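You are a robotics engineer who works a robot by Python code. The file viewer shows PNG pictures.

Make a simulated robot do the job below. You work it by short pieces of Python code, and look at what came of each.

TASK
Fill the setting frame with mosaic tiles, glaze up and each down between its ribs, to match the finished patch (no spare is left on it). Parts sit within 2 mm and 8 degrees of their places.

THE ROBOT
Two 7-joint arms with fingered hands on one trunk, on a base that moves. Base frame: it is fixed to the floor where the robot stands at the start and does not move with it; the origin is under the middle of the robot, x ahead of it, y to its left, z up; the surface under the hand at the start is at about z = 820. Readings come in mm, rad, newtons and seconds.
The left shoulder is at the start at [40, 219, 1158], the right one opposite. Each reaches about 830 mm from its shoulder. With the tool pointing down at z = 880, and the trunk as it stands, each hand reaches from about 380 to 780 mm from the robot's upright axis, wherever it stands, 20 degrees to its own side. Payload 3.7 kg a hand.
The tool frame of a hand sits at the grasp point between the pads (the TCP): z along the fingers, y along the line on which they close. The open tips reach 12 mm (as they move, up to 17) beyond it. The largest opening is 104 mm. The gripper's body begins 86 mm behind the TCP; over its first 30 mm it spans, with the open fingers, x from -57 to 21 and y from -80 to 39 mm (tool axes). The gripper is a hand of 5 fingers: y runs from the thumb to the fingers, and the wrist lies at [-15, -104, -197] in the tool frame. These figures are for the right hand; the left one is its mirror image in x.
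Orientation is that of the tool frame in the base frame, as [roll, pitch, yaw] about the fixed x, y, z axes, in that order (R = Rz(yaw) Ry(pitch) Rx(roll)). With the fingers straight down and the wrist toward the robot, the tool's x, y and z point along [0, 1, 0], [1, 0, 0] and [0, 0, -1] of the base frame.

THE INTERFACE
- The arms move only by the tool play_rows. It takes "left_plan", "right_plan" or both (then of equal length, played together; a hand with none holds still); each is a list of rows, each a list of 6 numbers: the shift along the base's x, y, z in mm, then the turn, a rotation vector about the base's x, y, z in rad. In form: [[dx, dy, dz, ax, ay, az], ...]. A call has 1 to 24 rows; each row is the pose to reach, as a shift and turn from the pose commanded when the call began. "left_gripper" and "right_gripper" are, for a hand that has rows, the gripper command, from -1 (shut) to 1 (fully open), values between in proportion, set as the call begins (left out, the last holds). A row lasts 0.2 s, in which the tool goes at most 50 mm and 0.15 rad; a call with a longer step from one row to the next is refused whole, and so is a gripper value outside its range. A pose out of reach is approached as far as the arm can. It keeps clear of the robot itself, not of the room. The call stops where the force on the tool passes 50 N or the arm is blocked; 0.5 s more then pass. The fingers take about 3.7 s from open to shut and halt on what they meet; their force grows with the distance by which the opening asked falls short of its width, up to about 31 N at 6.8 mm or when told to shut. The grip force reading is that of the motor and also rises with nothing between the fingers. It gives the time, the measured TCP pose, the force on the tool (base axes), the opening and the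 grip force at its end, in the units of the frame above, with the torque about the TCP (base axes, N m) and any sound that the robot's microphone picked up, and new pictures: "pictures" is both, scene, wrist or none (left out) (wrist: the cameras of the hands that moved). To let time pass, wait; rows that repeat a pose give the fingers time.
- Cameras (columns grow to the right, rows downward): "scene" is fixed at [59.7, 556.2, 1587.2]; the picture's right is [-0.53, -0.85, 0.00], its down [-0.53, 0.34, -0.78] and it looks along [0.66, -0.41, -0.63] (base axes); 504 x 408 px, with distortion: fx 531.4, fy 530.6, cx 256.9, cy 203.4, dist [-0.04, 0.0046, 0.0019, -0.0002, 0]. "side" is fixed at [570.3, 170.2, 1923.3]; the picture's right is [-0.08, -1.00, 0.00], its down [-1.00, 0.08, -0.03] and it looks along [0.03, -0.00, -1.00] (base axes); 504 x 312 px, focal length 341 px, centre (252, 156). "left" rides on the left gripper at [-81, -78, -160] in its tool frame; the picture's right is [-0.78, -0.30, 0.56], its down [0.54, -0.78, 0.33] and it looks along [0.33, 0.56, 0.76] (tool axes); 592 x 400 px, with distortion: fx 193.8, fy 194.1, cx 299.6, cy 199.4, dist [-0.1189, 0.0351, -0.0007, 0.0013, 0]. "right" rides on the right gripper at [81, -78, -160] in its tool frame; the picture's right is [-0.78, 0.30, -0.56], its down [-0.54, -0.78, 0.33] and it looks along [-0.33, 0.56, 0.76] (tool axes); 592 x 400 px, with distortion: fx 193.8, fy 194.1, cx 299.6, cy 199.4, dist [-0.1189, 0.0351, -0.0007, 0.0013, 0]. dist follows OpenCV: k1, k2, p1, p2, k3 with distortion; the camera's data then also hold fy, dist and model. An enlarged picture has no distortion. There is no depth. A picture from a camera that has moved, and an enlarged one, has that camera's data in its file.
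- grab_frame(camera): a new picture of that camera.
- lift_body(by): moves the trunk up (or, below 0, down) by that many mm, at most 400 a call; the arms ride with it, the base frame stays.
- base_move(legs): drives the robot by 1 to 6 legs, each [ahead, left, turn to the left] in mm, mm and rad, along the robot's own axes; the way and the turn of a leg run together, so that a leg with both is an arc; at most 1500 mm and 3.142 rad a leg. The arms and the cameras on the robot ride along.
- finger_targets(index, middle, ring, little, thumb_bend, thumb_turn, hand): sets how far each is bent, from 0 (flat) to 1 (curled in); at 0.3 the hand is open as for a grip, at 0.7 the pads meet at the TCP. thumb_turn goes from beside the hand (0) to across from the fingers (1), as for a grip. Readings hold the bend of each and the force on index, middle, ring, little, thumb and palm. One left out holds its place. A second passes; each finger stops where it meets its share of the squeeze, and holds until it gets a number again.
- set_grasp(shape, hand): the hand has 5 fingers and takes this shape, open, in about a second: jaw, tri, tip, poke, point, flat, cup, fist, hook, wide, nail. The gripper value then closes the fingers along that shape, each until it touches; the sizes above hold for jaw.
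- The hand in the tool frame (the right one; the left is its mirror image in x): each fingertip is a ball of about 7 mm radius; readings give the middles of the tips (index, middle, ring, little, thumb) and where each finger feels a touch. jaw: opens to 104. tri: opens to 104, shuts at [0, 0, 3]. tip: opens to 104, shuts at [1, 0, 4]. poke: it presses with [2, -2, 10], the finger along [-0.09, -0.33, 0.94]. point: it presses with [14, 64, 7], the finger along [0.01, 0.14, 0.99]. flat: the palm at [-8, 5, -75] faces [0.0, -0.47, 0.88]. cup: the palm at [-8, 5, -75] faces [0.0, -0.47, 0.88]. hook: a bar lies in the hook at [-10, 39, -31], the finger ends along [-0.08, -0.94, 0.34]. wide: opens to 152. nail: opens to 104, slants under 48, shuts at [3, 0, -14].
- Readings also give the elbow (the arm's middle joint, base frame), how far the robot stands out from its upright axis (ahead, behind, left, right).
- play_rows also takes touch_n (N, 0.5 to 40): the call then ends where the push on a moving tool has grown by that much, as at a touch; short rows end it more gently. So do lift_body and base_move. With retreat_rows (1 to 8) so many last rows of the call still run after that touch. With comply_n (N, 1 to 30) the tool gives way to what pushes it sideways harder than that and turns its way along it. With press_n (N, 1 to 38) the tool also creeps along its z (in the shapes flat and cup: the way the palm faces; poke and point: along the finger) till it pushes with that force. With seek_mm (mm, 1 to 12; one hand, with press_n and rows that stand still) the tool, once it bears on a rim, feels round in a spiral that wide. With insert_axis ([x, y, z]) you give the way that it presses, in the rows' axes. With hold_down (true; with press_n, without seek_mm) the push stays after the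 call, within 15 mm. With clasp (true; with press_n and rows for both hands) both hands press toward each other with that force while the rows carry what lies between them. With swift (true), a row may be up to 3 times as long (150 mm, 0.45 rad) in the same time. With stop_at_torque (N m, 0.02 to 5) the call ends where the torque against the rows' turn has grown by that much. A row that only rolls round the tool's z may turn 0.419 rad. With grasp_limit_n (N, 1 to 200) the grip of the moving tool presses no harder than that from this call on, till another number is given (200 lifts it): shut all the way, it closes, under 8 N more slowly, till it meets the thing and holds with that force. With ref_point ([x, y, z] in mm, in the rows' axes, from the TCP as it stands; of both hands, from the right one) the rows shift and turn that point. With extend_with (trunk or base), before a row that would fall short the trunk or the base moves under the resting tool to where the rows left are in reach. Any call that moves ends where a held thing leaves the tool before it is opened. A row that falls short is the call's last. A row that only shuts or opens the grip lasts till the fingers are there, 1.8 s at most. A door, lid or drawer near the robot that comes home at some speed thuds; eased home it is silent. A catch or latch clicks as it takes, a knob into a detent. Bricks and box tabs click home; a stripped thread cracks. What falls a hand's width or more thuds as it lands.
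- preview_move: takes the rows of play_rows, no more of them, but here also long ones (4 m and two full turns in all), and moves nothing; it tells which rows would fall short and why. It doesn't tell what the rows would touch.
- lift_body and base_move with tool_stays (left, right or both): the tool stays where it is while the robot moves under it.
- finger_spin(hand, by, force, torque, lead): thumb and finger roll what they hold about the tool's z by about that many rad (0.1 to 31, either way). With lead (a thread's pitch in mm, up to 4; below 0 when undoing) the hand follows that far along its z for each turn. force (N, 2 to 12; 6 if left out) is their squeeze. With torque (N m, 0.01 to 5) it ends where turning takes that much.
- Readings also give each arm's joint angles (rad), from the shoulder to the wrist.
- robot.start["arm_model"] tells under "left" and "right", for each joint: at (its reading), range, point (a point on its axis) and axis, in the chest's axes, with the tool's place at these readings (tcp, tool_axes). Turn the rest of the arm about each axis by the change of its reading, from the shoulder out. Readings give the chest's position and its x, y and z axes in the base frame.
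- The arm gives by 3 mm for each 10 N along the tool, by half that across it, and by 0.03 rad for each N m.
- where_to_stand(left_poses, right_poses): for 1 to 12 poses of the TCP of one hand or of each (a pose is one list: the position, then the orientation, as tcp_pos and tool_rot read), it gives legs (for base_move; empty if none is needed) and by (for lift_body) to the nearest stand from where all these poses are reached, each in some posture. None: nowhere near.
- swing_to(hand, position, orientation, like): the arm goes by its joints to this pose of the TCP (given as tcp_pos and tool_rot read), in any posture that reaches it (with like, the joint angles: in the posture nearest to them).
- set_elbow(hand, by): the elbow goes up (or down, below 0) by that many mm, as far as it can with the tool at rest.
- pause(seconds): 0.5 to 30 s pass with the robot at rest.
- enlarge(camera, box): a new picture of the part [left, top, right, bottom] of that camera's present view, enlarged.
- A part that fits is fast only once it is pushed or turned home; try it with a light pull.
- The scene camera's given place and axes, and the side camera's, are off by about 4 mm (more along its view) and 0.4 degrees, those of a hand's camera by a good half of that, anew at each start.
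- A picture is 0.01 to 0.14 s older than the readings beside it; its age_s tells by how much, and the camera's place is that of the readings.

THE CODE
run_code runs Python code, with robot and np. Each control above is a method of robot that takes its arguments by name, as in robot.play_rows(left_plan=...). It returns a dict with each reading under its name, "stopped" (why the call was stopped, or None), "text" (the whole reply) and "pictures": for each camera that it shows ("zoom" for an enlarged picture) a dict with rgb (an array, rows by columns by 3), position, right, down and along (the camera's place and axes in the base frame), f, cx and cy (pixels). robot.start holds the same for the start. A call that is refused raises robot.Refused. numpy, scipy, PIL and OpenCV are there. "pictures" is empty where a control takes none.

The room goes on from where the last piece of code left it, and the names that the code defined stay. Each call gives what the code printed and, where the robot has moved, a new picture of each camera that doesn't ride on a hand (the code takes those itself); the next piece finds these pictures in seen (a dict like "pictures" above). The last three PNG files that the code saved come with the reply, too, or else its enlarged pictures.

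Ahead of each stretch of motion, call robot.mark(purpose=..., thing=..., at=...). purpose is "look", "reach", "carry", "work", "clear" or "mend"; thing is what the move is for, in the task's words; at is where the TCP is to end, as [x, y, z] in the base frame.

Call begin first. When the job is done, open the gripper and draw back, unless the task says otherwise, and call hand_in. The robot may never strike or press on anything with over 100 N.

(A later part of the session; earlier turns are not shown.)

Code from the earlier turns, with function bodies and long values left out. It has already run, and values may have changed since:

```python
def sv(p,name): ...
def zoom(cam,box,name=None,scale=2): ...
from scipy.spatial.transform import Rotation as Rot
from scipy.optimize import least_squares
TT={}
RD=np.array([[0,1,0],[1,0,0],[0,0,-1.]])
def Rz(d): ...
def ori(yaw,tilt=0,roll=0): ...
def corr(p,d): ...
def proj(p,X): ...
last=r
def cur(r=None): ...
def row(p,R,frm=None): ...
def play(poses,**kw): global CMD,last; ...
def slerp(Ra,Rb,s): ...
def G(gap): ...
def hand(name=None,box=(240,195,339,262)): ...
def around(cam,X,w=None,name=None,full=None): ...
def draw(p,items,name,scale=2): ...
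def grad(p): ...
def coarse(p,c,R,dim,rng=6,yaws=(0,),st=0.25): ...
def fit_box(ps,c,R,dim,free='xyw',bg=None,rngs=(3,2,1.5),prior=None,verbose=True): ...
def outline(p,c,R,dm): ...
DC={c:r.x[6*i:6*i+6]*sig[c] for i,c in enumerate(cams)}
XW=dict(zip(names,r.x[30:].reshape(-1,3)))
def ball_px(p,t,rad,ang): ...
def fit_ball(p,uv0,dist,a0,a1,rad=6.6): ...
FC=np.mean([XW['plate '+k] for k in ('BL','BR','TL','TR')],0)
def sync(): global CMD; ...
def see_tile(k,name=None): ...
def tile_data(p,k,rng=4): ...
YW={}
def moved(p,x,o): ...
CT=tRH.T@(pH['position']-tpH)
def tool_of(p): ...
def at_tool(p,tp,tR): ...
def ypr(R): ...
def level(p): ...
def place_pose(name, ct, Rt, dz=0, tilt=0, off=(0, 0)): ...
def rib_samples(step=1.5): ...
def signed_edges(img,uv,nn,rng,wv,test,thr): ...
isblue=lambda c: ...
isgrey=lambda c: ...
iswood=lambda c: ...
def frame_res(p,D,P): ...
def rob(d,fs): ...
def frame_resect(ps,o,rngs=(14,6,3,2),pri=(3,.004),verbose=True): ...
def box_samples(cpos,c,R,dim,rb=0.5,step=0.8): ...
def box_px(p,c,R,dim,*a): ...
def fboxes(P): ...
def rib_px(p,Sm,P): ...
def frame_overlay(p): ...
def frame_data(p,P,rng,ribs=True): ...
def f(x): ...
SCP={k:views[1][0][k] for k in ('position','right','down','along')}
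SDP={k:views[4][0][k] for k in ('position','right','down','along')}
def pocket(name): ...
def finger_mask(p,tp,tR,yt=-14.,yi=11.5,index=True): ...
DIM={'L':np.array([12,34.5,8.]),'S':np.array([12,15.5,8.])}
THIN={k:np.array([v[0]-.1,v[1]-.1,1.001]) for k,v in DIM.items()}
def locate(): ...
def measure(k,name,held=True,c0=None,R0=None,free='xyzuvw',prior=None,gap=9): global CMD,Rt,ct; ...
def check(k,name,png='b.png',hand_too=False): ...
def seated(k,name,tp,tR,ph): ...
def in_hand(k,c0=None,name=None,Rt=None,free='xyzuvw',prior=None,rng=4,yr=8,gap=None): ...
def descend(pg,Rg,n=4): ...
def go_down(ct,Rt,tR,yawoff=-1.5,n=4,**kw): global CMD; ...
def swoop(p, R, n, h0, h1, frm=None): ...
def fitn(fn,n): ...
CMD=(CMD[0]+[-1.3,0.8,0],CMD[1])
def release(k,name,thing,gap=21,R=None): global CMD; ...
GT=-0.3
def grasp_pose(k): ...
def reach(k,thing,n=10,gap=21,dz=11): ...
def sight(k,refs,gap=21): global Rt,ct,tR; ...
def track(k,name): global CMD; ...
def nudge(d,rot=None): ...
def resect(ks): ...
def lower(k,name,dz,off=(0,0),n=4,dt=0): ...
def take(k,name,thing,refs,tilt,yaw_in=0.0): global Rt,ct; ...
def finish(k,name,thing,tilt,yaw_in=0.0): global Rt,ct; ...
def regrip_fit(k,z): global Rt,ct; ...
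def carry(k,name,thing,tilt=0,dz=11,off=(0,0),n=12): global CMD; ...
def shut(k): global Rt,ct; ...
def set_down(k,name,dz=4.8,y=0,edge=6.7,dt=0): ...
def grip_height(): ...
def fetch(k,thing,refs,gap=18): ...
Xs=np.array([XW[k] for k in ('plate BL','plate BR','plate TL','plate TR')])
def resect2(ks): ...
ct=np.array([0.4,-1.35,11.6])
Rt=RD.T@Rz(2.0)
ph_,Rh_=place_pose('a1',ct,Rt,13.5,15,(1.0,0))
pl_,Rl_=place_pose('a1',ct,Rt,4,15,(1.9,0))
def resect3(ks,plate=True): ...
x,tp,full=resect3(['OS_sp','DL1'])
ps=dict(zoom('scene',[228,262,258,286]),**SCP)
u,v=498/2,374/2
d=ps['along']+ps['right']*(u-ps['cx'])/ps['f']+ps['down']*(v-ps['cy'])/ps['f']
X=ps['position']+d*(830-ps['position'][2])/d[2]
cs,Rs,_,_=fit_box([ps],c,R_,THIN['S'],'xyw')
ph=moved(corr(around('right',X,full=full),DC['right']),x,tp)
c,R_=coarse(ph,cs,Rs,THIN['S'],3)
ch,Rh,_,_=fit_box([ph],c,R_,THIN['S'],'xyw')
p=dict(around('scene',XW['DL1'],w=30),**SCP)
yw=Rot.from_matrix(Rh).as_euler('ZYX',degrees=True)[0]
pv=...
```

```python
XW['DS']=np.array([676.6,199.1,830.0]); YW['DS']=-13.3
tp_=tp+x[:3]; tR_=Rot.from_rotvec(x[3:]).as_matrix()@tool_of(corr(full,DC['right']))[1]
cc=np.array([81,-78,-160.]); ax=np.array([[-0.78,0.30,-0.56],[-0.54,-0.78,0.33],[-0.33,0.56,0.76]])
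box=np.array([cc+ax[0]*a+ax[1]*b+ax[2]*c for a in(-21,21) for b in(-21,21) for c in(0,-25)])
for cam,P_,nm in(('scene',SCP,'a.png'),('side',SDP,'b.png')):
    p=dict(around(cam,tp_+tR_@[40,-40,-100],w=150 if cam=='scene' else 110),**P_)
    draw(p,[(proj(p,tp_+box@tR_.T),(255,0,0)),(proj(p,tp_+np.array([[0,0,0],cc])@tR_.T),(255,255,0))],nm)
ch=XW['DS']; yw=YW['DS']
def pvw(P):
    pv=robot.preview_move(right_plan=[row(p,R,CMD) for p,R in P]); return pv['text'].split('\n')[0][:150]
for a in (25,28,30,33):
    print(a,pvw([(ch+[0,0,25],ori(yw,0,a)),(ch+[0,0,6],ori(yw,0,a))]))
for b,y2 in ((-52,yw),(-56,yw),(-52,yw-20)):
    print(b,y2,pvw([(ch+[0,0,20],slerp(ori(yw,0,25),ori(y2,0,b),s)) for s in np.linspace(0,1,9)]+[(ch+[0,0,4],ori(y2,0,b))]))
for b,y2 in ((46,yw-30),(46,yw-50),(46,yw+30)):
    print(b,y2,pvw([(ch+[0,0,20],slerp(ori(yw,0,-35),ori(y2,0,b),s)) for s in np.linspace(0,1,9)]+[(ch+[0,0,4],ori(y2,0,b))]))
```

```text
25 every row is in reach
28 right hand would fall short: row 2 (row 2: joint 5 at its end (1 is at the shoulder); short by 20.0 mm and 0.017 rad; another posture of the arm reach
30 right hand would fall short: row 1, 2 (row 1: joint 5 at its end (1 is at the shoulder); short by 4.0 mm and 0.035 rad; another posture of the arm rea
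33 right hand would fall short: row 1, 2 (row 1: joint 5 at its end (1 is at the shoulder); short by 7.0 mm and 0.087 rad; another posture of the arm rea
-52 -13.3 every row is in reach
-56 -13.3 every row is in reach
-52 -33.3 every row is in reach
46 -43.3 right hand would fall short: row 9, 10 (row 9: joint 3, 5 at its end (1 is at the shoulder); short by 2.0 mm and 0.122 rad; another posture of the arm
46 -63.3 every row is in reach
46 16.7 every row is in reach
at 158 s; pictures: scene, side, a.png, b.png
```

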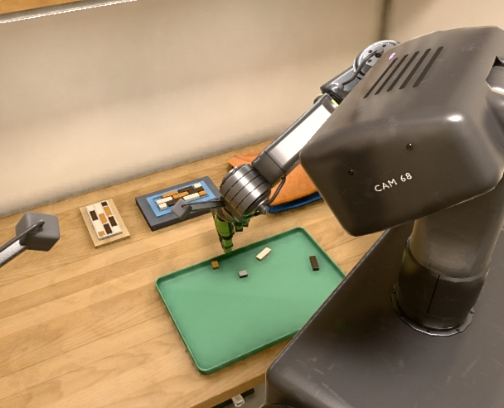

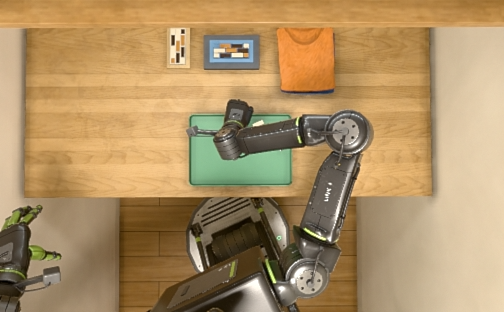

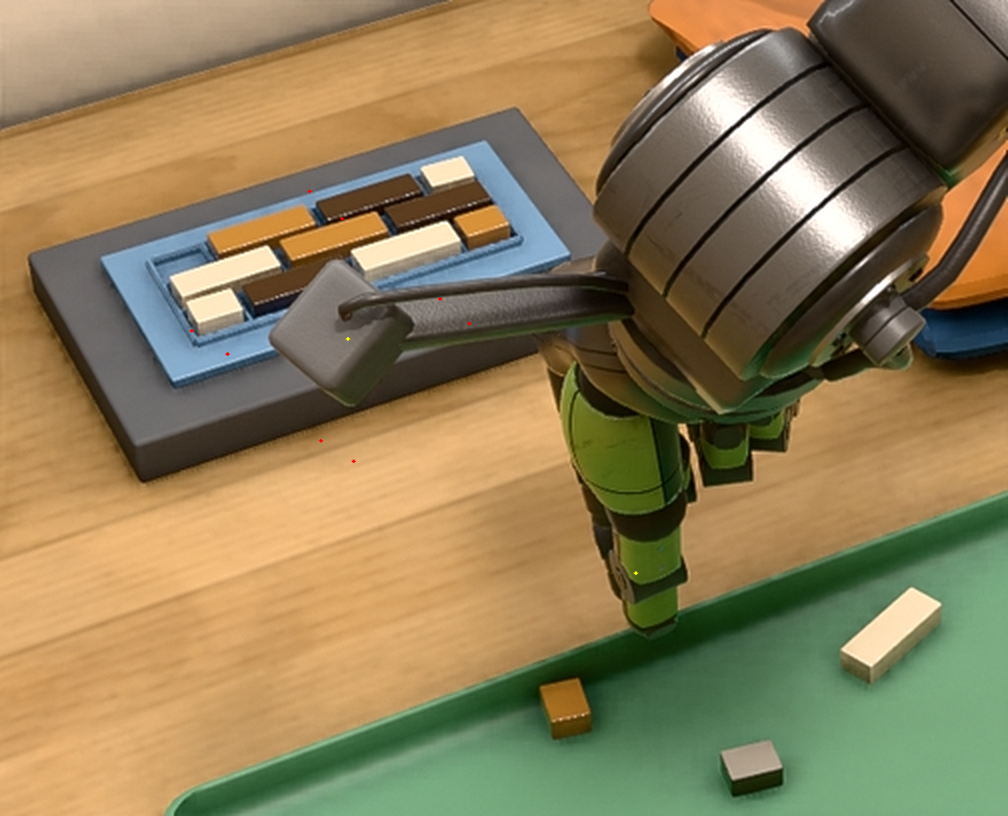

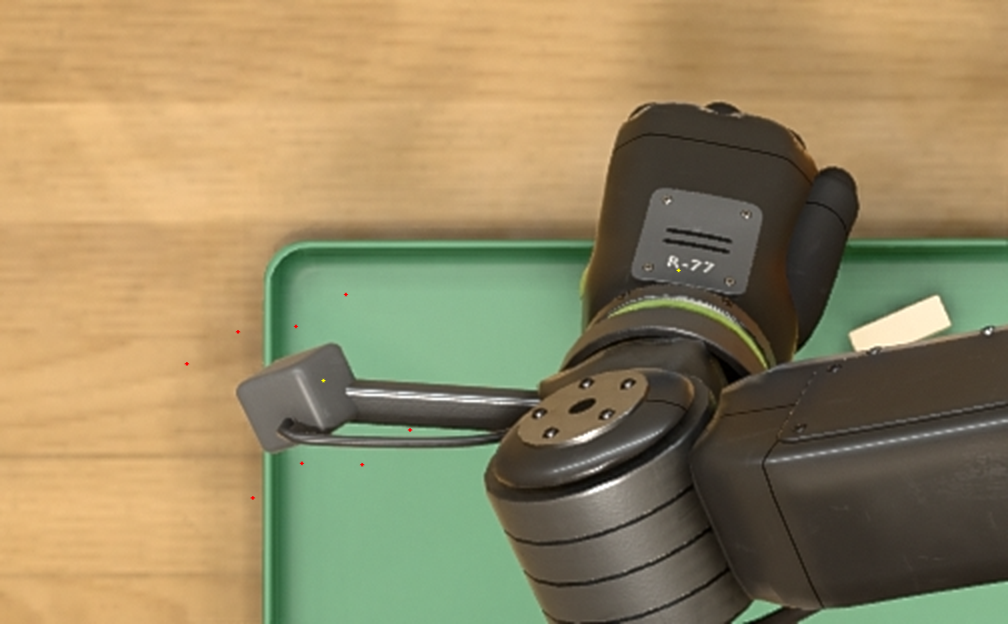

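```python
BC=np.array([0,0,5.3]); OFF=np.array([-.55,.55,1.15])
def pose_ball(Bw,R): return np.array(Bw,float)-R@(BC-OFF),R
A=24; yw=YW['DS']-1.5
Rg=ori(yw,GT,A); left=Rz(YW['DS'])@[0,1,0]
Bw=XW['DS']+[0,0,2.05]-1.3*left
pg,_=pose_ball(Bw,Rg); print(pg)
CMD=(tp_,tR_)
P=fitn(lambda n:swoop(pg+[0,0,11],Rg,n,0,8),7)
print(pvw(P+[(pg,Rg)]))
robot.mark(purpose='mend',thing='dark short mosaic tile',at=[float(v) for v in pg])
play(P,right_gripper=G(19))
def look_ds(refs=('OS_sp',),plate=True,name='a.png'):
    x,tp,full=resect3(list(refs),plate); sv(full,'b.png')
    q=moved(corr(hand(),DC['right']),x,tp); t,R=tool_of(q)
    gap=last['right_finger_gap']; q['mask']=finger_mask(q,t,R,-9.0-gap/2,6.5+gap/2)
    c,R_=coarse(q,XW['DS']-[0,0,.5],Rz(YW['DS']),THIN['S'],3,yaws=np.arange(-3,4.)); c,R_,_,_=fit_box([q],c,R_,THIN['S'],'xyw')
    draw(q,[(outline(q,c,R_,THIN['S']),(255,0,0))],name)
    B=t+R@(BC-OFF); print('  ball',B,'vs tile top',Rz(-YW['DS'])@(B-c-[0,0,.5]),ypr(R))
    return t,R,c+[0,0,.5],R_
t,R,c,R_=look_ds()
```

```text
[676.26 195.58 835.62]
every row is in reach
t 160.2 stop None tcp [677.  194.7 845. ] yaw/tilt/roll [-14.64  -0.35  23.89] cmd-err [ 0.74 -0.88 -1.62] F [-0.5, -0.3, -0.1] gap 18.5 grip 0.0 ff [0.0, 0.0, 0.0, 0.0, 0.0, 0.0] tips [0.8, 15.8, 3.7] [-0.6, -17.0, 3.2]
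  > right joints allow a turn about the tool's z of: [4.887, 0.0]
  frame resect [-2.8   0.36  0.15] [-0.05 -0.01 -0.02] [[95, 186, 93]] mad 0.09
  read [677.  194.7 845. ] cam [678.1  195.16 846.78] true [675.52 195.38 846.66] [('pl', [-0.1, -0.1]), ('pl', [0.2, -0.1]), ('pl', [-0.0, -0.0]), ('pl', [0.2, -0.1]), ('OS_sp', [-0.1, 0.3])]
  fit c [676.5 199.1 829.5] ypr [-13.43   0.     0.  ] dim [11.9 15.4  1. ] n [55] mad 0.16
  ball [675.55 197.63 843.08] vs tile top [-0.58 -1.65 13.08] [-14.73  -0.18  23.88]
at 160 s; pictures: scene, side, b.png, a.png
```

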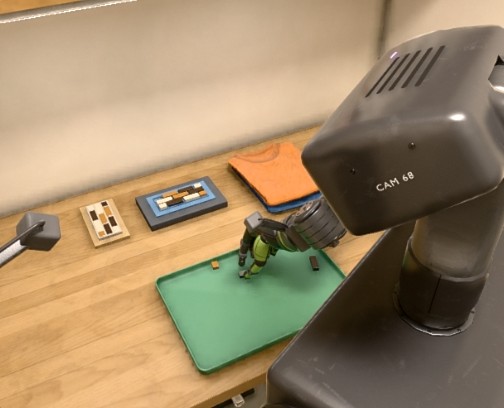

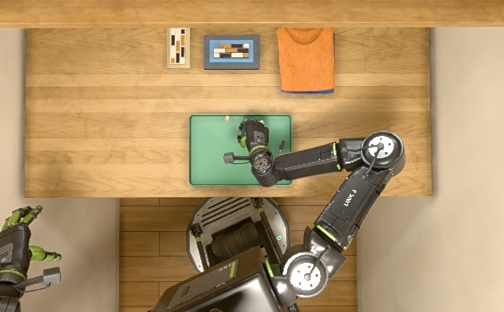

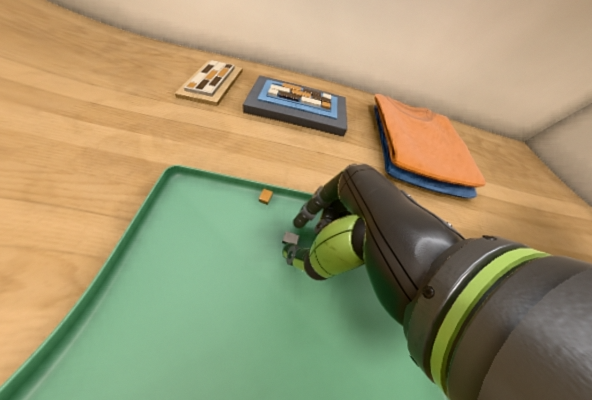

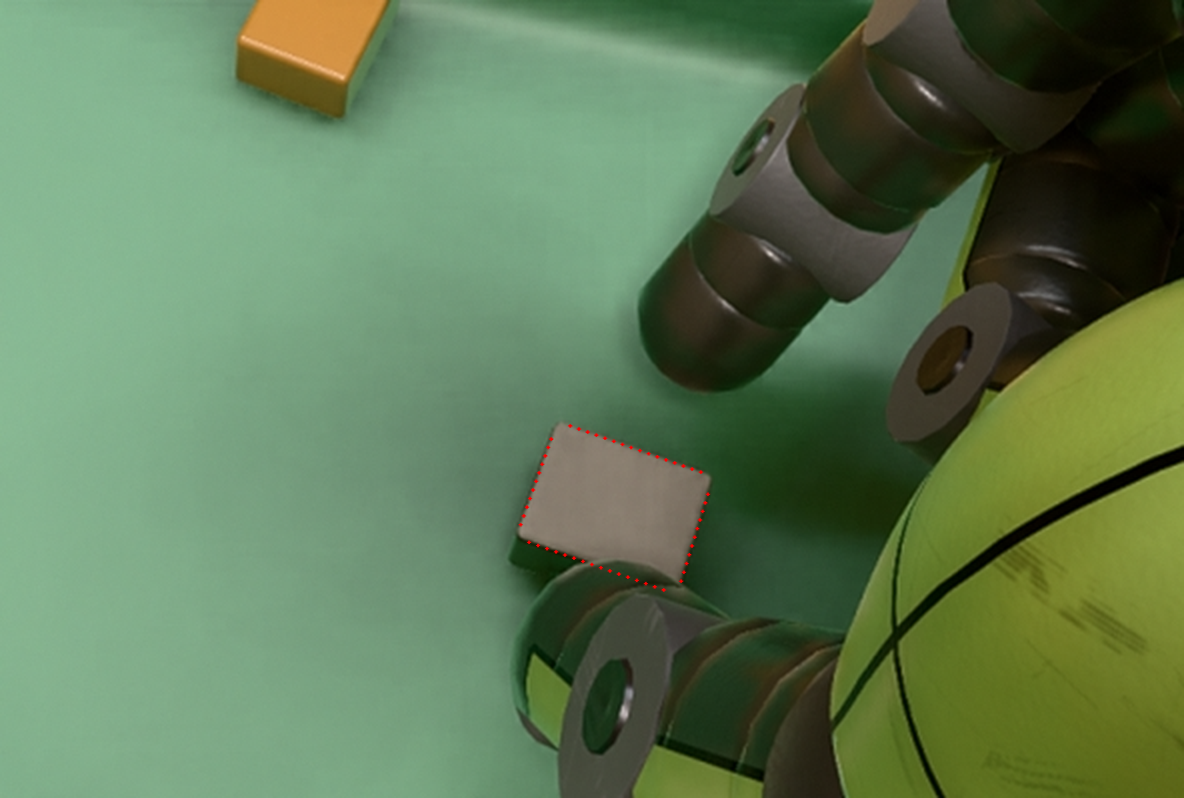

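```python
CMD=(t,R)
Bw=c+Rz(YW['DS'])@[0.6,-1.3,1.5]; pg,_=pose_ball(Bw,R)
play(descend(pg,R,3),touch_n=3)
t,R,c,R_=look_ds()
p=around('scene',XW['DS'],w=36,name='c.png')
```

```text
t 161.4 stop None tcp [677.7 195.1 837. ] yaw/tilt/roll [-14.65  -0.24  23.66] cmd-err [ 0.95 -0.35  1.93] F [-0.2, -0.5, 1.0] gap 18.5 grip 0.0 ff [0.0, 0.1, 0.1, 0.0, 1.1, 0.0] tips [0.8, 15.8, 3.7] [-0.6, -17.0, 3.2]
  > right_touch: [-, -, -, -, [-6.0, -17.9, 11.1]]
  > right joints allow a turn about the tool's z of: [4.887, 0.0]
  frame resect [-2.05 -0.55  1.02] [-0.14 -0.05 -0.09] [[95, 186, 90]] mad 0.09
  read [677.7 195.1 837. ] cam [678.87 194.77 836.23] true [677.01 194.08 837.06] [('pl', [-0.0, 0.1]), ('pl', [0.3, -0.2]), ('pl', [0.1, 0.1]), ('pl', [0.4, -0.3]), ('OS_sp', [-0.2, 0.2])]
  fit c [676.49 199.08 829.5 ] ypr [-13.39   0.     0.  ] dim [11.9 15.4  1. ] n [63] mad 0.24
  ball [677.04 196.32 833.48] vs tile top [ 1.17 -2.56  3.48] [-14.75  -0.08  23.75]
at 161 s; pictures: scene, side, b.png, a.png, c.png
```

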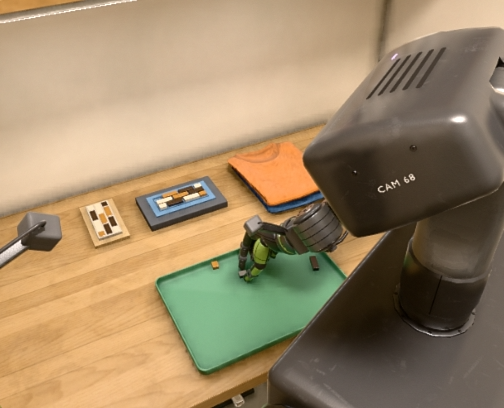

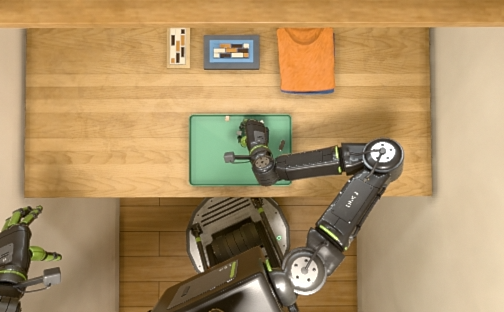

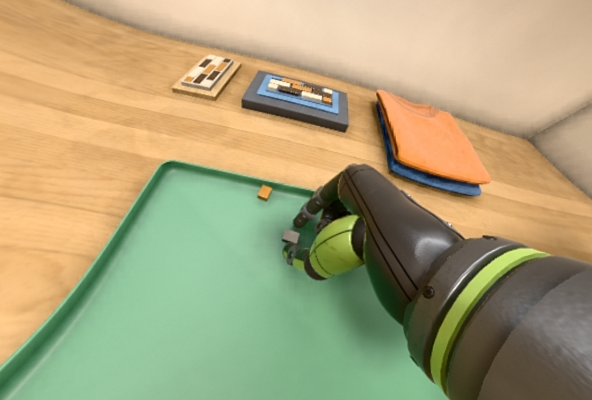

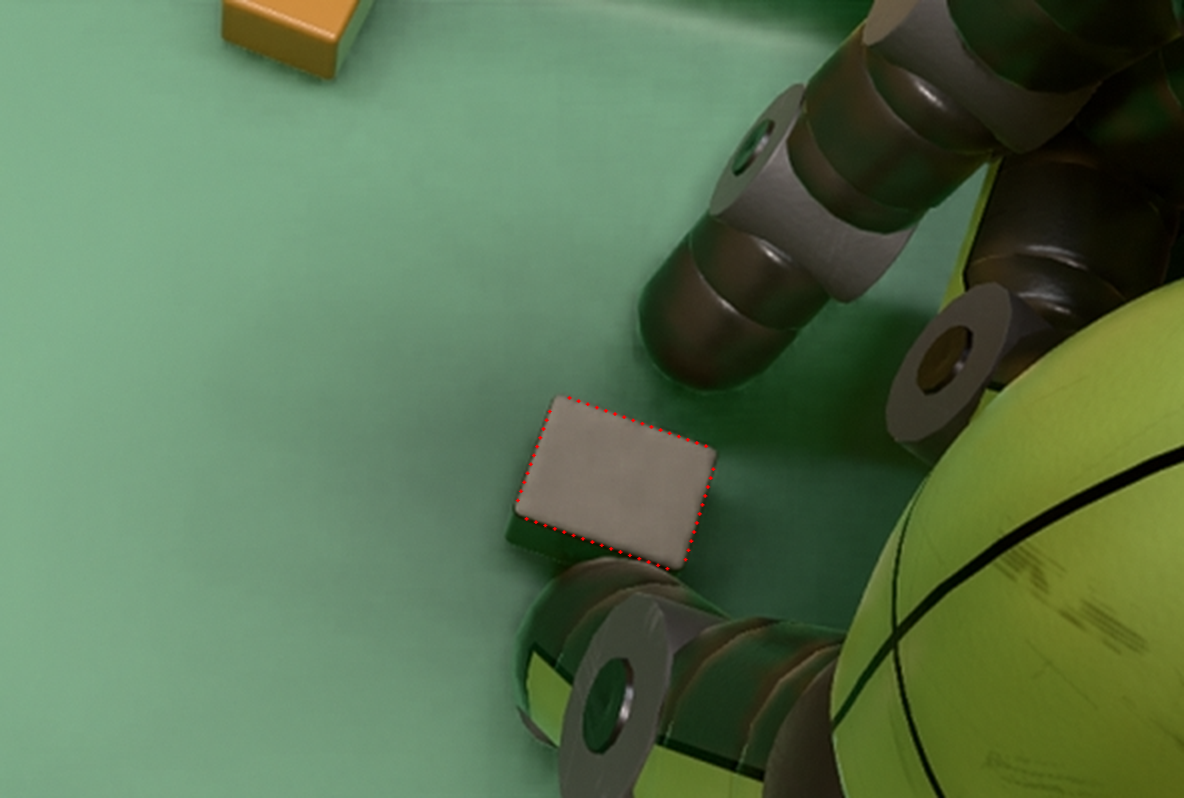

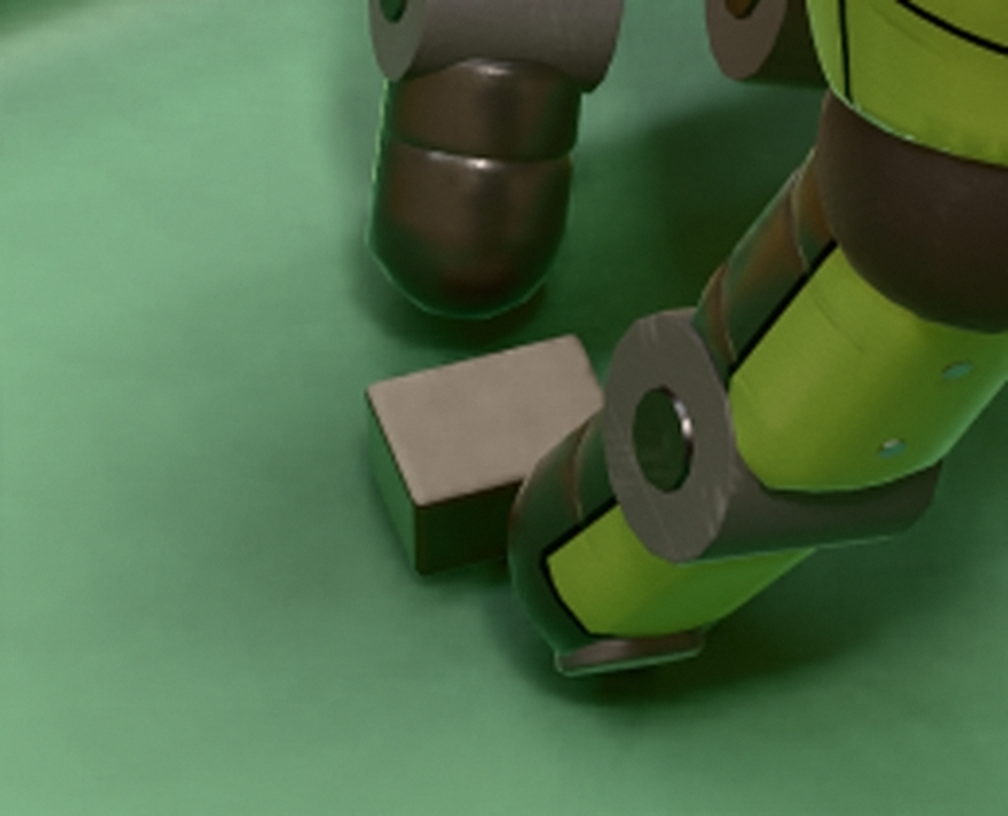

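```python
g=robot.grab_frame(camera='right'); print([k for k in g]); print(g['text'][:1500])
x,tp,full=resect3(['OS_sp','DS'])
qh=moved(corr(zoom('right',[260,170,380,280],'a.png'),DC['right']),x,tp); t,R=tool_of(qh)
qs=dict(around('scene',XW['DS']+[10,-15,15],w=60,name='b.png'),**SCP)
print(qh['rgb'].shape,qs['rgb'].shape)
fl=robot.grab_frame(camera='left')['pictures']['left']; print(proj(fl,XW['DS']))
u,v=proj(fl,XW['DS'])[0]
if 20<u<570 and 20<v<380: ql=zoom('left',[int(u-20),int(v-14),int(u+20),int(v+14)],'c.png')
```

```text
['stopped', 'text', 'taken', 'pictures']
taken
  frame resect [-2.05 -0.54  1.02] [-0.14 -0.05 -0.09] [[95, 186, 90]] mad 0.09
  read [677.7 195.1 837. ] cam [678.87 194.77 836.23] true [677.   194.08 837.06] [('pl', [-0.0, 0.1]), ('pl', [0.3, -0.3]), ('pl', [0.1, 0.1]), ('pl', [0.3, -0.3]), ('OS_sp', [-0.2, 0.2]), ('DS', [-0.0, 0.0])]
(399, 592, 3) (408, 504, 3)
[[677.99  85.77]]
at 161 s; pictures: a.png, b.png
```

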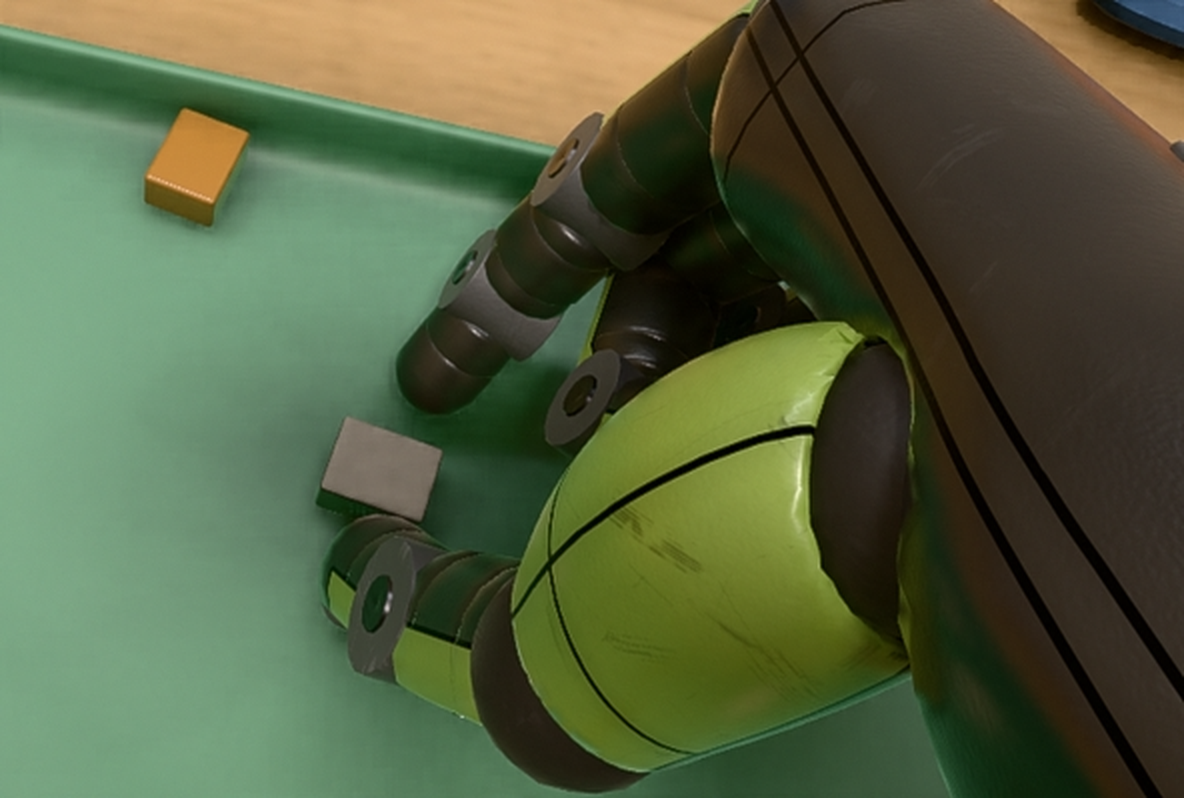

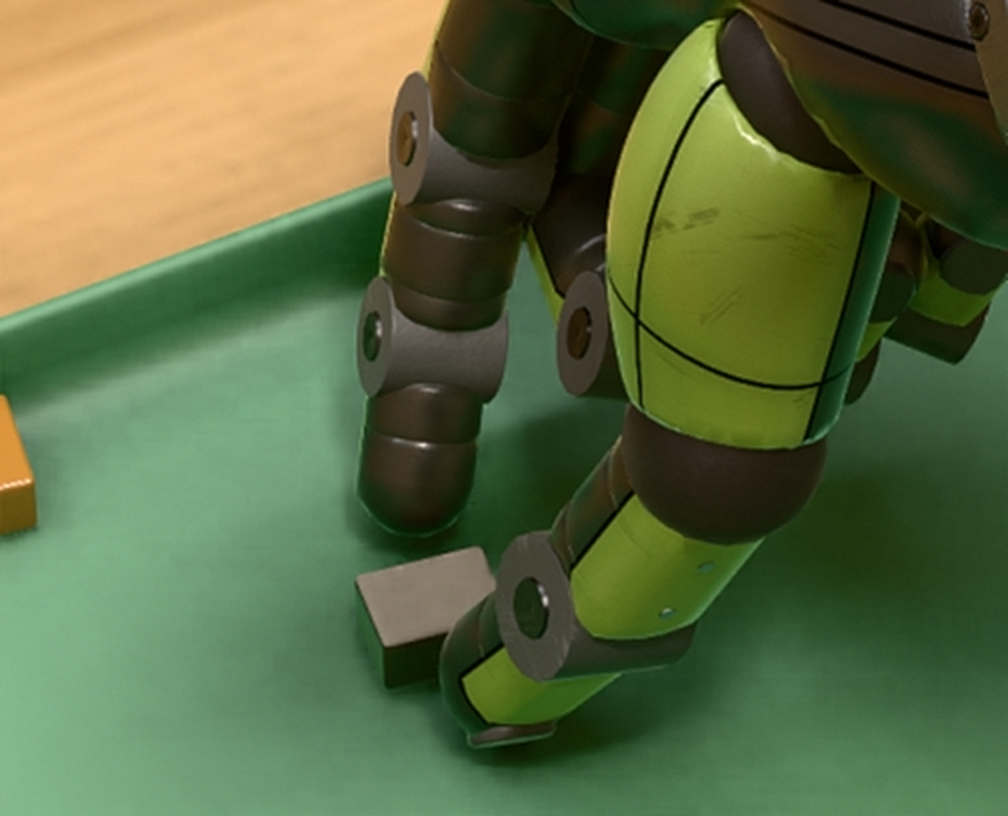

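```python
def ray_(p,uv):
    d=p['along']+p['right']*(uv[0]/2-p['cx'])/p['f']+p['down']*(uv[1]/2-p['cy'])/p['f']; return np.array(p['position']),d/np.linalg.norm(d)
def tri_(a,b):
    A_=np.zeros((3,3));B_=np.zeros(3);L=[ray_(qh,a),ray_(qs,b)]
    for o,d in L: M=np.eye(3)-np.outer(d,d);A_+=M;B_+=M@o
    X=np.linalg.solve(A_,B_); return X,np.linalg.norm(np.cross(X-L[0][0],L[0][1]))
pts={'tileFL':((346,418),(356,577)),'tileFR':((442,451),(481,547)),'tileNL':((320,488),(384,648)),'idx ball':((437,372),(417,476)),'idx DIP':((466,267),(373,336)),'idx PIP':((564,159),(406,137)),'th IP':((376,604),(531,608))}
for k,(a,b) in pts.items():
    X,e=tri_(a,b); print(k,X,round(e,2),'tool',R.T@(X-t))
# nail corners on plane y_tool=const
for uv in ((470,747),(553,735)):
    o,d=ray_(qs,uv)
    for yy in(-18,-20,-22,-24):
        s=(yy-(R.T@(o-t))[1])/(R.T@d)[1]; X=o+s*d; print(uv,yy,X,R.T@(X-t))
```

```text
tileFL [683.65 205.26 829.85] 0.03 tool [ 8.53  3.57 11.63]
tileFR [680.35 190.48 829.53] 0.12 tool [-5.44  4.15  5.83]
tileNL [672.61 208.03 829.48] 0.06 tool [ 8.28 -7.8  11.91]
idx ball [691.49 192.42 832.7 ] 0.12 tool [ 0.14 14.43  4.84]
idx DIP [702.83 191.21 845.47] 0.02 tool [ 6.85 25.73 -6.13]
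idx PIP [707.85 183.   869.21] 0.14 tool [ 10.31  32.7  -30.53]
th IP [649.92 201.88 853.06] 0.0 tool [  7.06 -28.15 -14.42]
(470, 747) -18 [660.96 203.75 821.09] [ -1.6  -18.    16.71]
(470, 747) -20 [659.16 204.8  823.36] [ -0.18 -20.    14.85]
(470, 747) -22 [657.36 205.85 825.64] [  1.25 -22.    12.99]
(470, 747) -24 [655.57 206.9  827.92] [  2.68 -24.    11.12]
(553, 735) -18 [658.42 194.12 819.83] [-11.23 -18.    13.85]
(553, 735) -20 [656.63 195.2  822.11] [ -9.77 -20.    12.  ]
(553, 735) -22 [654.85 196.27 824.39] [ -8.31 -22.    10.14]
(553, 735) -24 [653.06 197.35 826.67] [ -6.86 -24.     8.29]
at 161 s; pictures: none, as the robot has not moved
```

```python
CMD=(t,R); B0=t+R@(BC-OFF); c=XW['DS'].copy()
RL=ori(YW['DS']-1.0,0,-55)
Bg=c+Rz(YW['DS'])@[0.7,2.5,1.6]
def roll_path(B0,R0_,B1,R1,n,lift=0,a=0.08):
    sm=lambda x:(lambda y:y*y*(3-2*y))(np.clip(x,0,1)); ts=np.arange(1,n+1)/n
    ss=0.5*sm((ts-a)/(1-a))+0.5*np.clip((ts-a)/(1-a),0,1); top=max(B0[2],B1[2])+lift
    zs=B0[2]+(top-B0[2])*sm(ts/0.3)+(B1[2]-top)*sm((ts-0.65)/0.35)
    return [pose_ball(np.r_[B0[:2]+(B1-B0)[:2]*s,z],slerp(R0_,R1,s)) for s,z in zip(ss,zs)]
P=fitn(lambda n:roll_path(B0,R,Bg+[0,0,14],RL,n,lift=3),11); print(len(P))
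back=[pose_ball(Bg+[0,0,6],ori(YW['DS']-1,0,a)) for a in np.linspace(-45,30,7)]
s=pvw(P+[pose_ball(Bg,RL)]); print(s); print(pvw(P+[pose_ball(Bg,RL)]+back))
pg=pose_ball(Bg,RL)[0]
hb=np.array([cc+ax[0]*a+ax[1]*b+ax[2]*c_ for a in(-14,14) for b in(-14,14) for c_ in(0,-25)]); print(pg+hb@RL.T)
if 'every row' in s:
    robot.mark(purpose='mend',thing='dark short mosaic tile',at=[float(v) for v in pg])
    play(P)
    full=robot.grab_frame(camera='right')['pictures']['right']; sv(full,'b.png'); hand('a.png')
```

```text
13
every row is in reach
right hand would fall short: row 21 (row 21: joint 5 at its end (1 is at the shoulder); short by 1.0 mm and 0.105 rad; another posture of the arm reac
[[655.89 401.57 842.87]
 [647.34 424.69 847.01]
 [630.72 391.23 849.95]
 [622.17 414.35 854.09]
 [664.11 399.8  869.75]
 [655.56 422.93 873.89]
 [638.94 389.46 876.84]
 [630.38 412.58 880.98]]
t 164.5 stop None tcp [680.2 204.9 846.6] yaw/tilt/roll [-14.05  -0.18 -55.06] cmd-err [ 1.05  0.68 -1.83] F [0.1, 0.6, 0.7] gap 16.7 grip 0.1 ff [0.0, 0.0, 0.0, 0.1, 0.1, 0.0] tips [0.8, 15.8, 3.7] [-0.1, -18.8, 3.6]
  > right joints allow a turn about the tool's z of: [0.524, -1.396]
at 164 s; pictures: scene, side, b.png, a.png
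```

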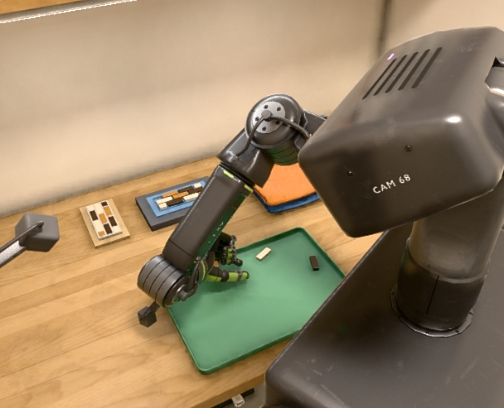

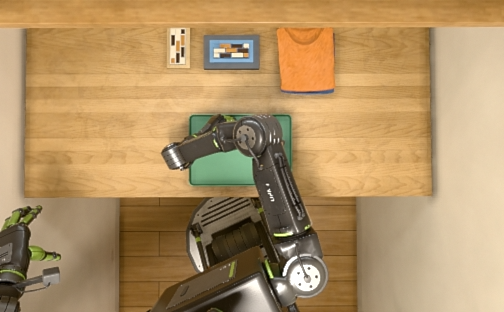

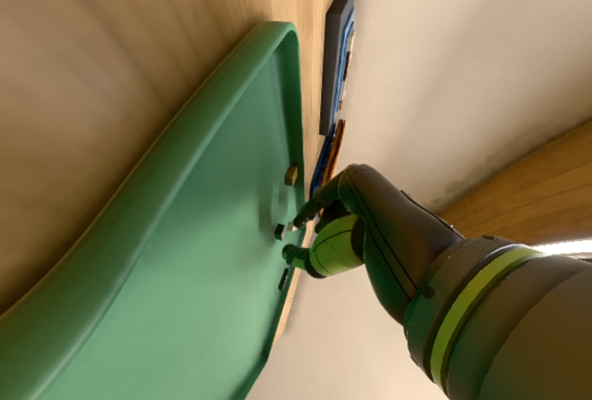

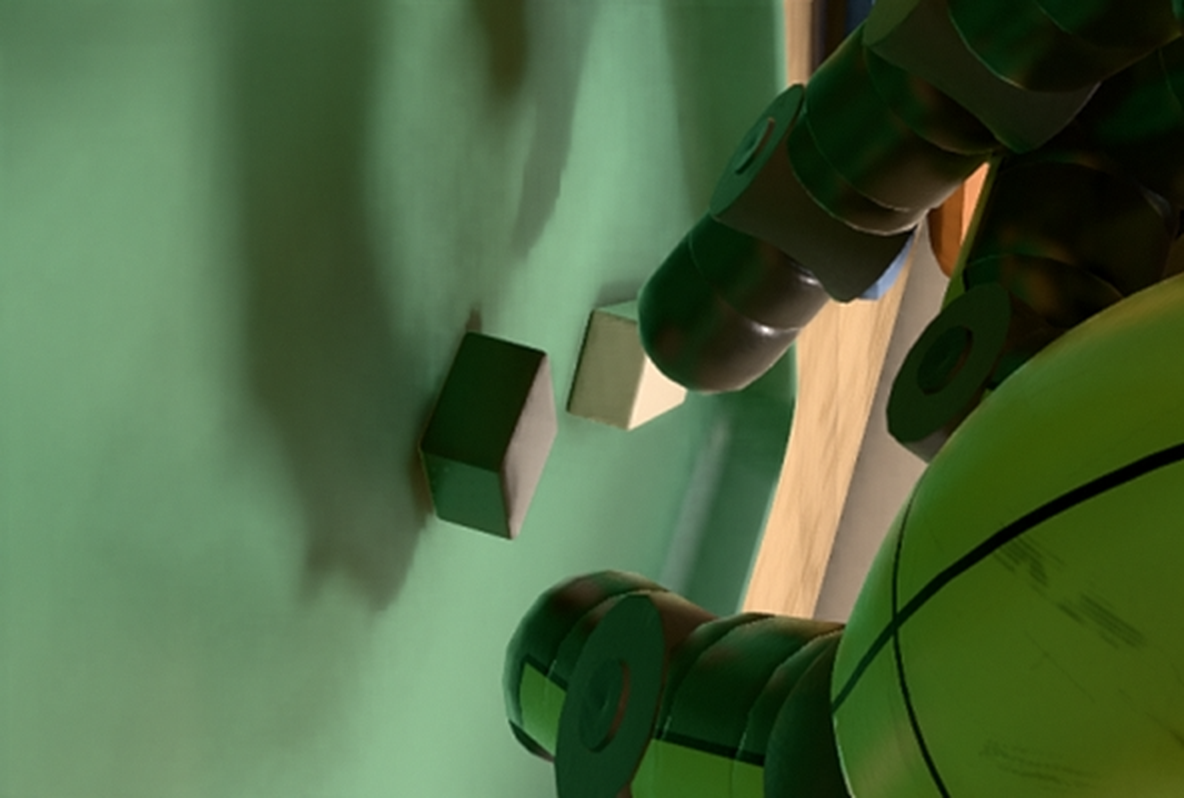

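```python
def box_fit_any(p,c,R_,dm,rng=3.5,free='xyz'):
    # search across the line of sight, then refine
    d=c-p['position']; d/=np.linalg.norm(d); e1=np.cross(d,[0,0,1.]); e1/=np.linalg.norm(e1); e2=np.cross(e1,d)
    gx,gy=grad(p); Sm=box_samples(p['position'],c,R_,dm); uv,nn=box_px(p,c,R_,dm,Sm)
    Jx=box_px(p,c+e1,R_,dm,Sm)[0]-uv; Jy=box_px(p,c+e2,R_,dm,Sm)[0]-uv
    dx,dy=[a.ravel() for a in np.meshgrid(*[np.arange(-rng,rng+.01,.2)]*2)]
    Q=uv[None]+dx[:,None,None]*Jx+dy[:,None,None]*Jy
    u=np.clip(Q[...,0].astype(int),0,gx.shape[1]-1);v=np.clip(Q[...,1].astype(int),0,gx.shape[0]-1); a,b=gx[v,u],gy[v,u]
    gn=np.linalg.norm(a*nn[None,:,0,None]+b*nn[None,:,1,None],axis=-1); gt=np.linalg.norm(a*nn[None,:,1,None]-b*nn[None,:,0,None],axis=-1)
    i=np.sqrt(np.clip(gn-1.5*gt,0,40)).mean(1).argmax()
    return fit_box([p],c+e1*dx[i]+e2*dy[i],R_,dm,free,prior=dict(x=1,y=1,z=1),verbose=False)[:2]
def resect4(ks,names=('a.png','b.png')):
    full=robot.grab_frame(camera='right')['pictures']['right']; pf_=corr(full,DC['right']); tp,tR_=tool_of(pf_); O=[]
    for i,k in enumerate(ks):
        p=corr(around('right',XW[k],full=full),DC['right']); X=XW[k]-[0,0,4]
        c,R_=box_fit_any(p,X,Rz(YW.get(k,TT[k][1])),DIM[k[1]]); O.append((p,X,proj(p,c)[0],k))
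        if i<len(names): draw(p,[(outline(p,c,R_,DIM[k[1]]),(255,0,0))],names[i])
    r=least_squares(lambda x:np.r_[np.concatenate([rob(proj(moved(p,x,tp),X)[0]-uv,2.0) for p,X,uv,k in O]),(x[:3]-[-1.5,0.3,0])/1.5,x[3:]/.002],np.zeros(6),x_scale=[1,1,1,.005,.005,.005])
    t,R=tp+r.x[:3],Rot.from_rotvec(r.x[3:]).as_matrix()@tR_
    print('  read',cur()[0],'cam',tp,'true',t,ypr(R),[(k,(proj(moved(p,r.x,tp),X)[0]-uv).round(1).tolist()) for p,X,uv,k in O])
    print('  ball vs tile top',Rz(-YW['DS'])@(t+R@(BC-OFF)-XW['DS']))
    return t,R
t,R=resect4(['DS','OS_sp'])
qs=dict(around('scene',XW['DS']+[5,10,10],w=50),**SCP)
draw(qs,[(proj(qs,t+np.array([[0.14,14.4,4.84],[0,-18.8,4.0],[-7,-28.15,-14.4],[-6.2,-19.5,11.7]])@R.T),(255,0,0))],'c.png')
```

```text
read [680.2 204.9 846.6] cam [680.21 205.27 847.94] true [678.92 206.28 844.65] [-14.22  -0.23 -55.03] [('DS', [-0.9, -0.2]), ('OS_sp', [0.5, 0.1])]
  ball vs tile top [ 0.02  4.45 11.82]
at 164 s; pictures: a.png, b.png, c.png
```

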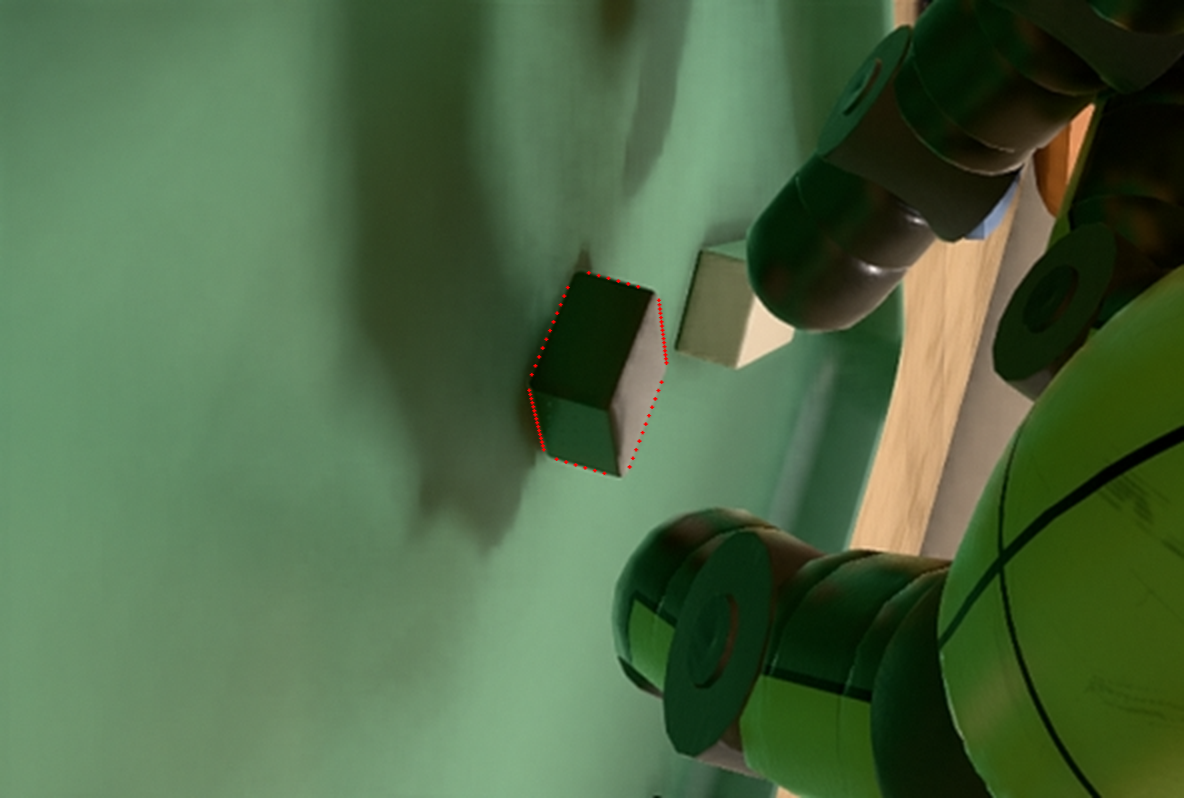

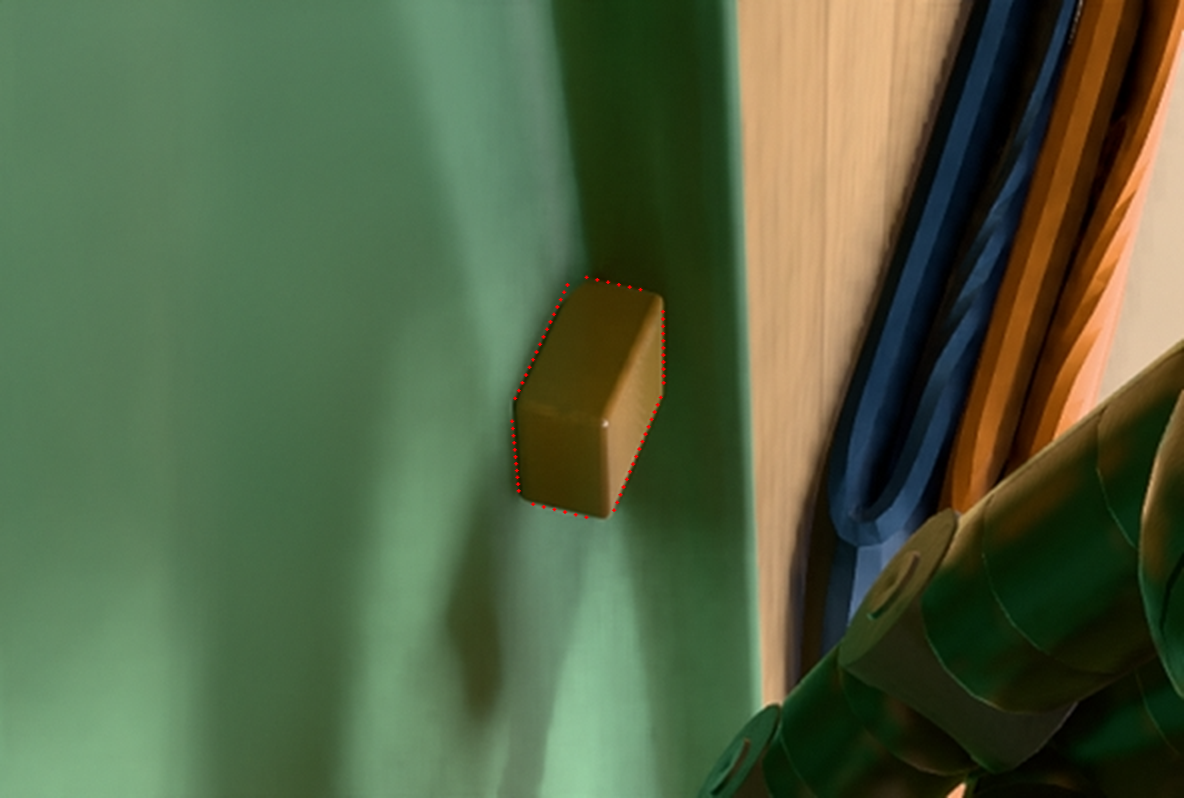

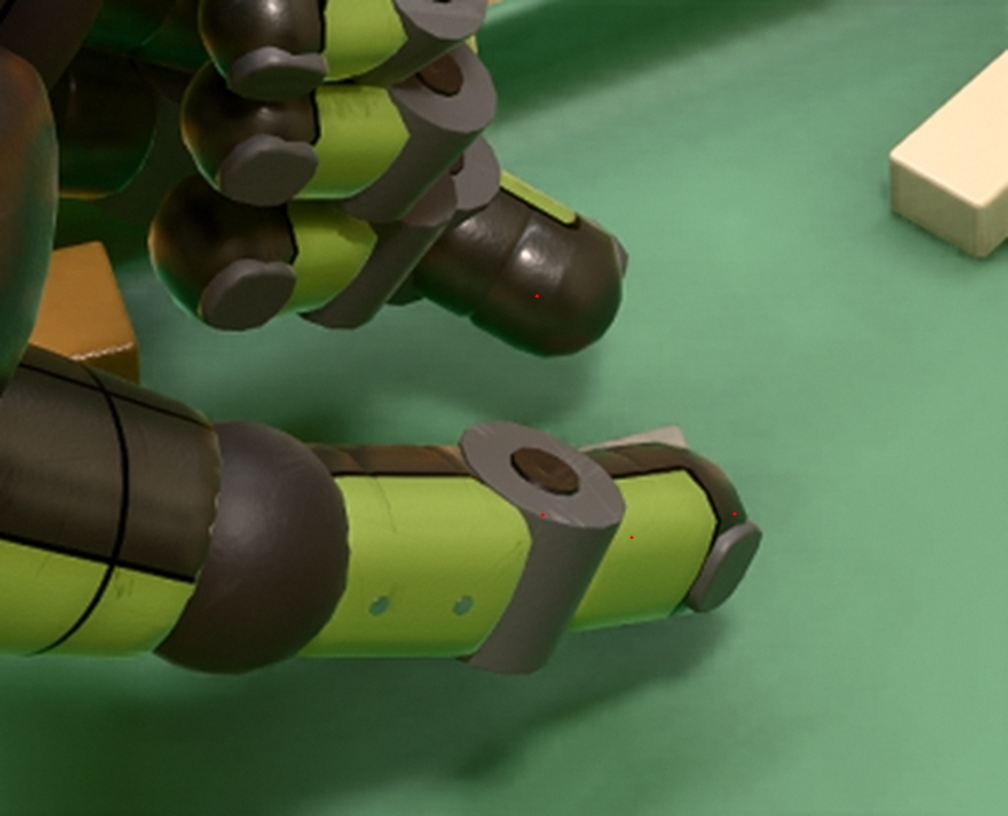

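```python
dv=XW['DS']-[0,0,4]-(t+R@CT); dv/=np.linalg.norm(dv); t=t+1.6*dv
print(Rz(-YW['DS'])@(t+R@(BC-OFF)-XW['DS']))
CMD=(t,R)
pg,_=pose_ball(XW['DS']+Rz(YW['DS'])@[0.9,2.5,1.2],R)
play(descend(pg,R,3),touch_n=3)
t,R=resect4(['DS','OS_sp'])
qs=dict(around('scene',XW['DS']+[5,10,10],w=50),**SCP)
draw(qs,[(proj(qs,t+np.array([[0.14,14.4,4.84],[0,-18.8,4.0],[-7,-28.15,-14.4],[-6.2,-19.5,11.7]])@R.T),(255,0,0))],'c.png')
```

```text
[ 0.62  3.   11.48]
t 165.5 stop None tcp [680.9 205.3 834.2] yaw/tilt/roll [-13.94  -0.18 -55.06] cmd-err [1.57 1.12 0.17] F [-0.1, -0.1, 0.2] gap 16.7 grip 0.0 ff [0.0, 0.1, 0.0, 0.0, 0.0, 0.1] tips [0.8, 15.8, 3.7] [-0.1, -18.8, 3.6]
  > right joints allow a turn about the tool's z of: [0.524, -1.396]
  read [680.9 205.3 834.2] cam [680.79 204.93 835.3 ] true [679.61 206.67 833.08] [-14.19  -0.2  -54.96] [('DS', [-0.1, 0.2]), ('OS_sp', [-0.1, -0.3])]
  ball vs tile top [0.6  4.99 0.25]
at 166 s; pictures: scene, side, a.png, b.png, c.png
```

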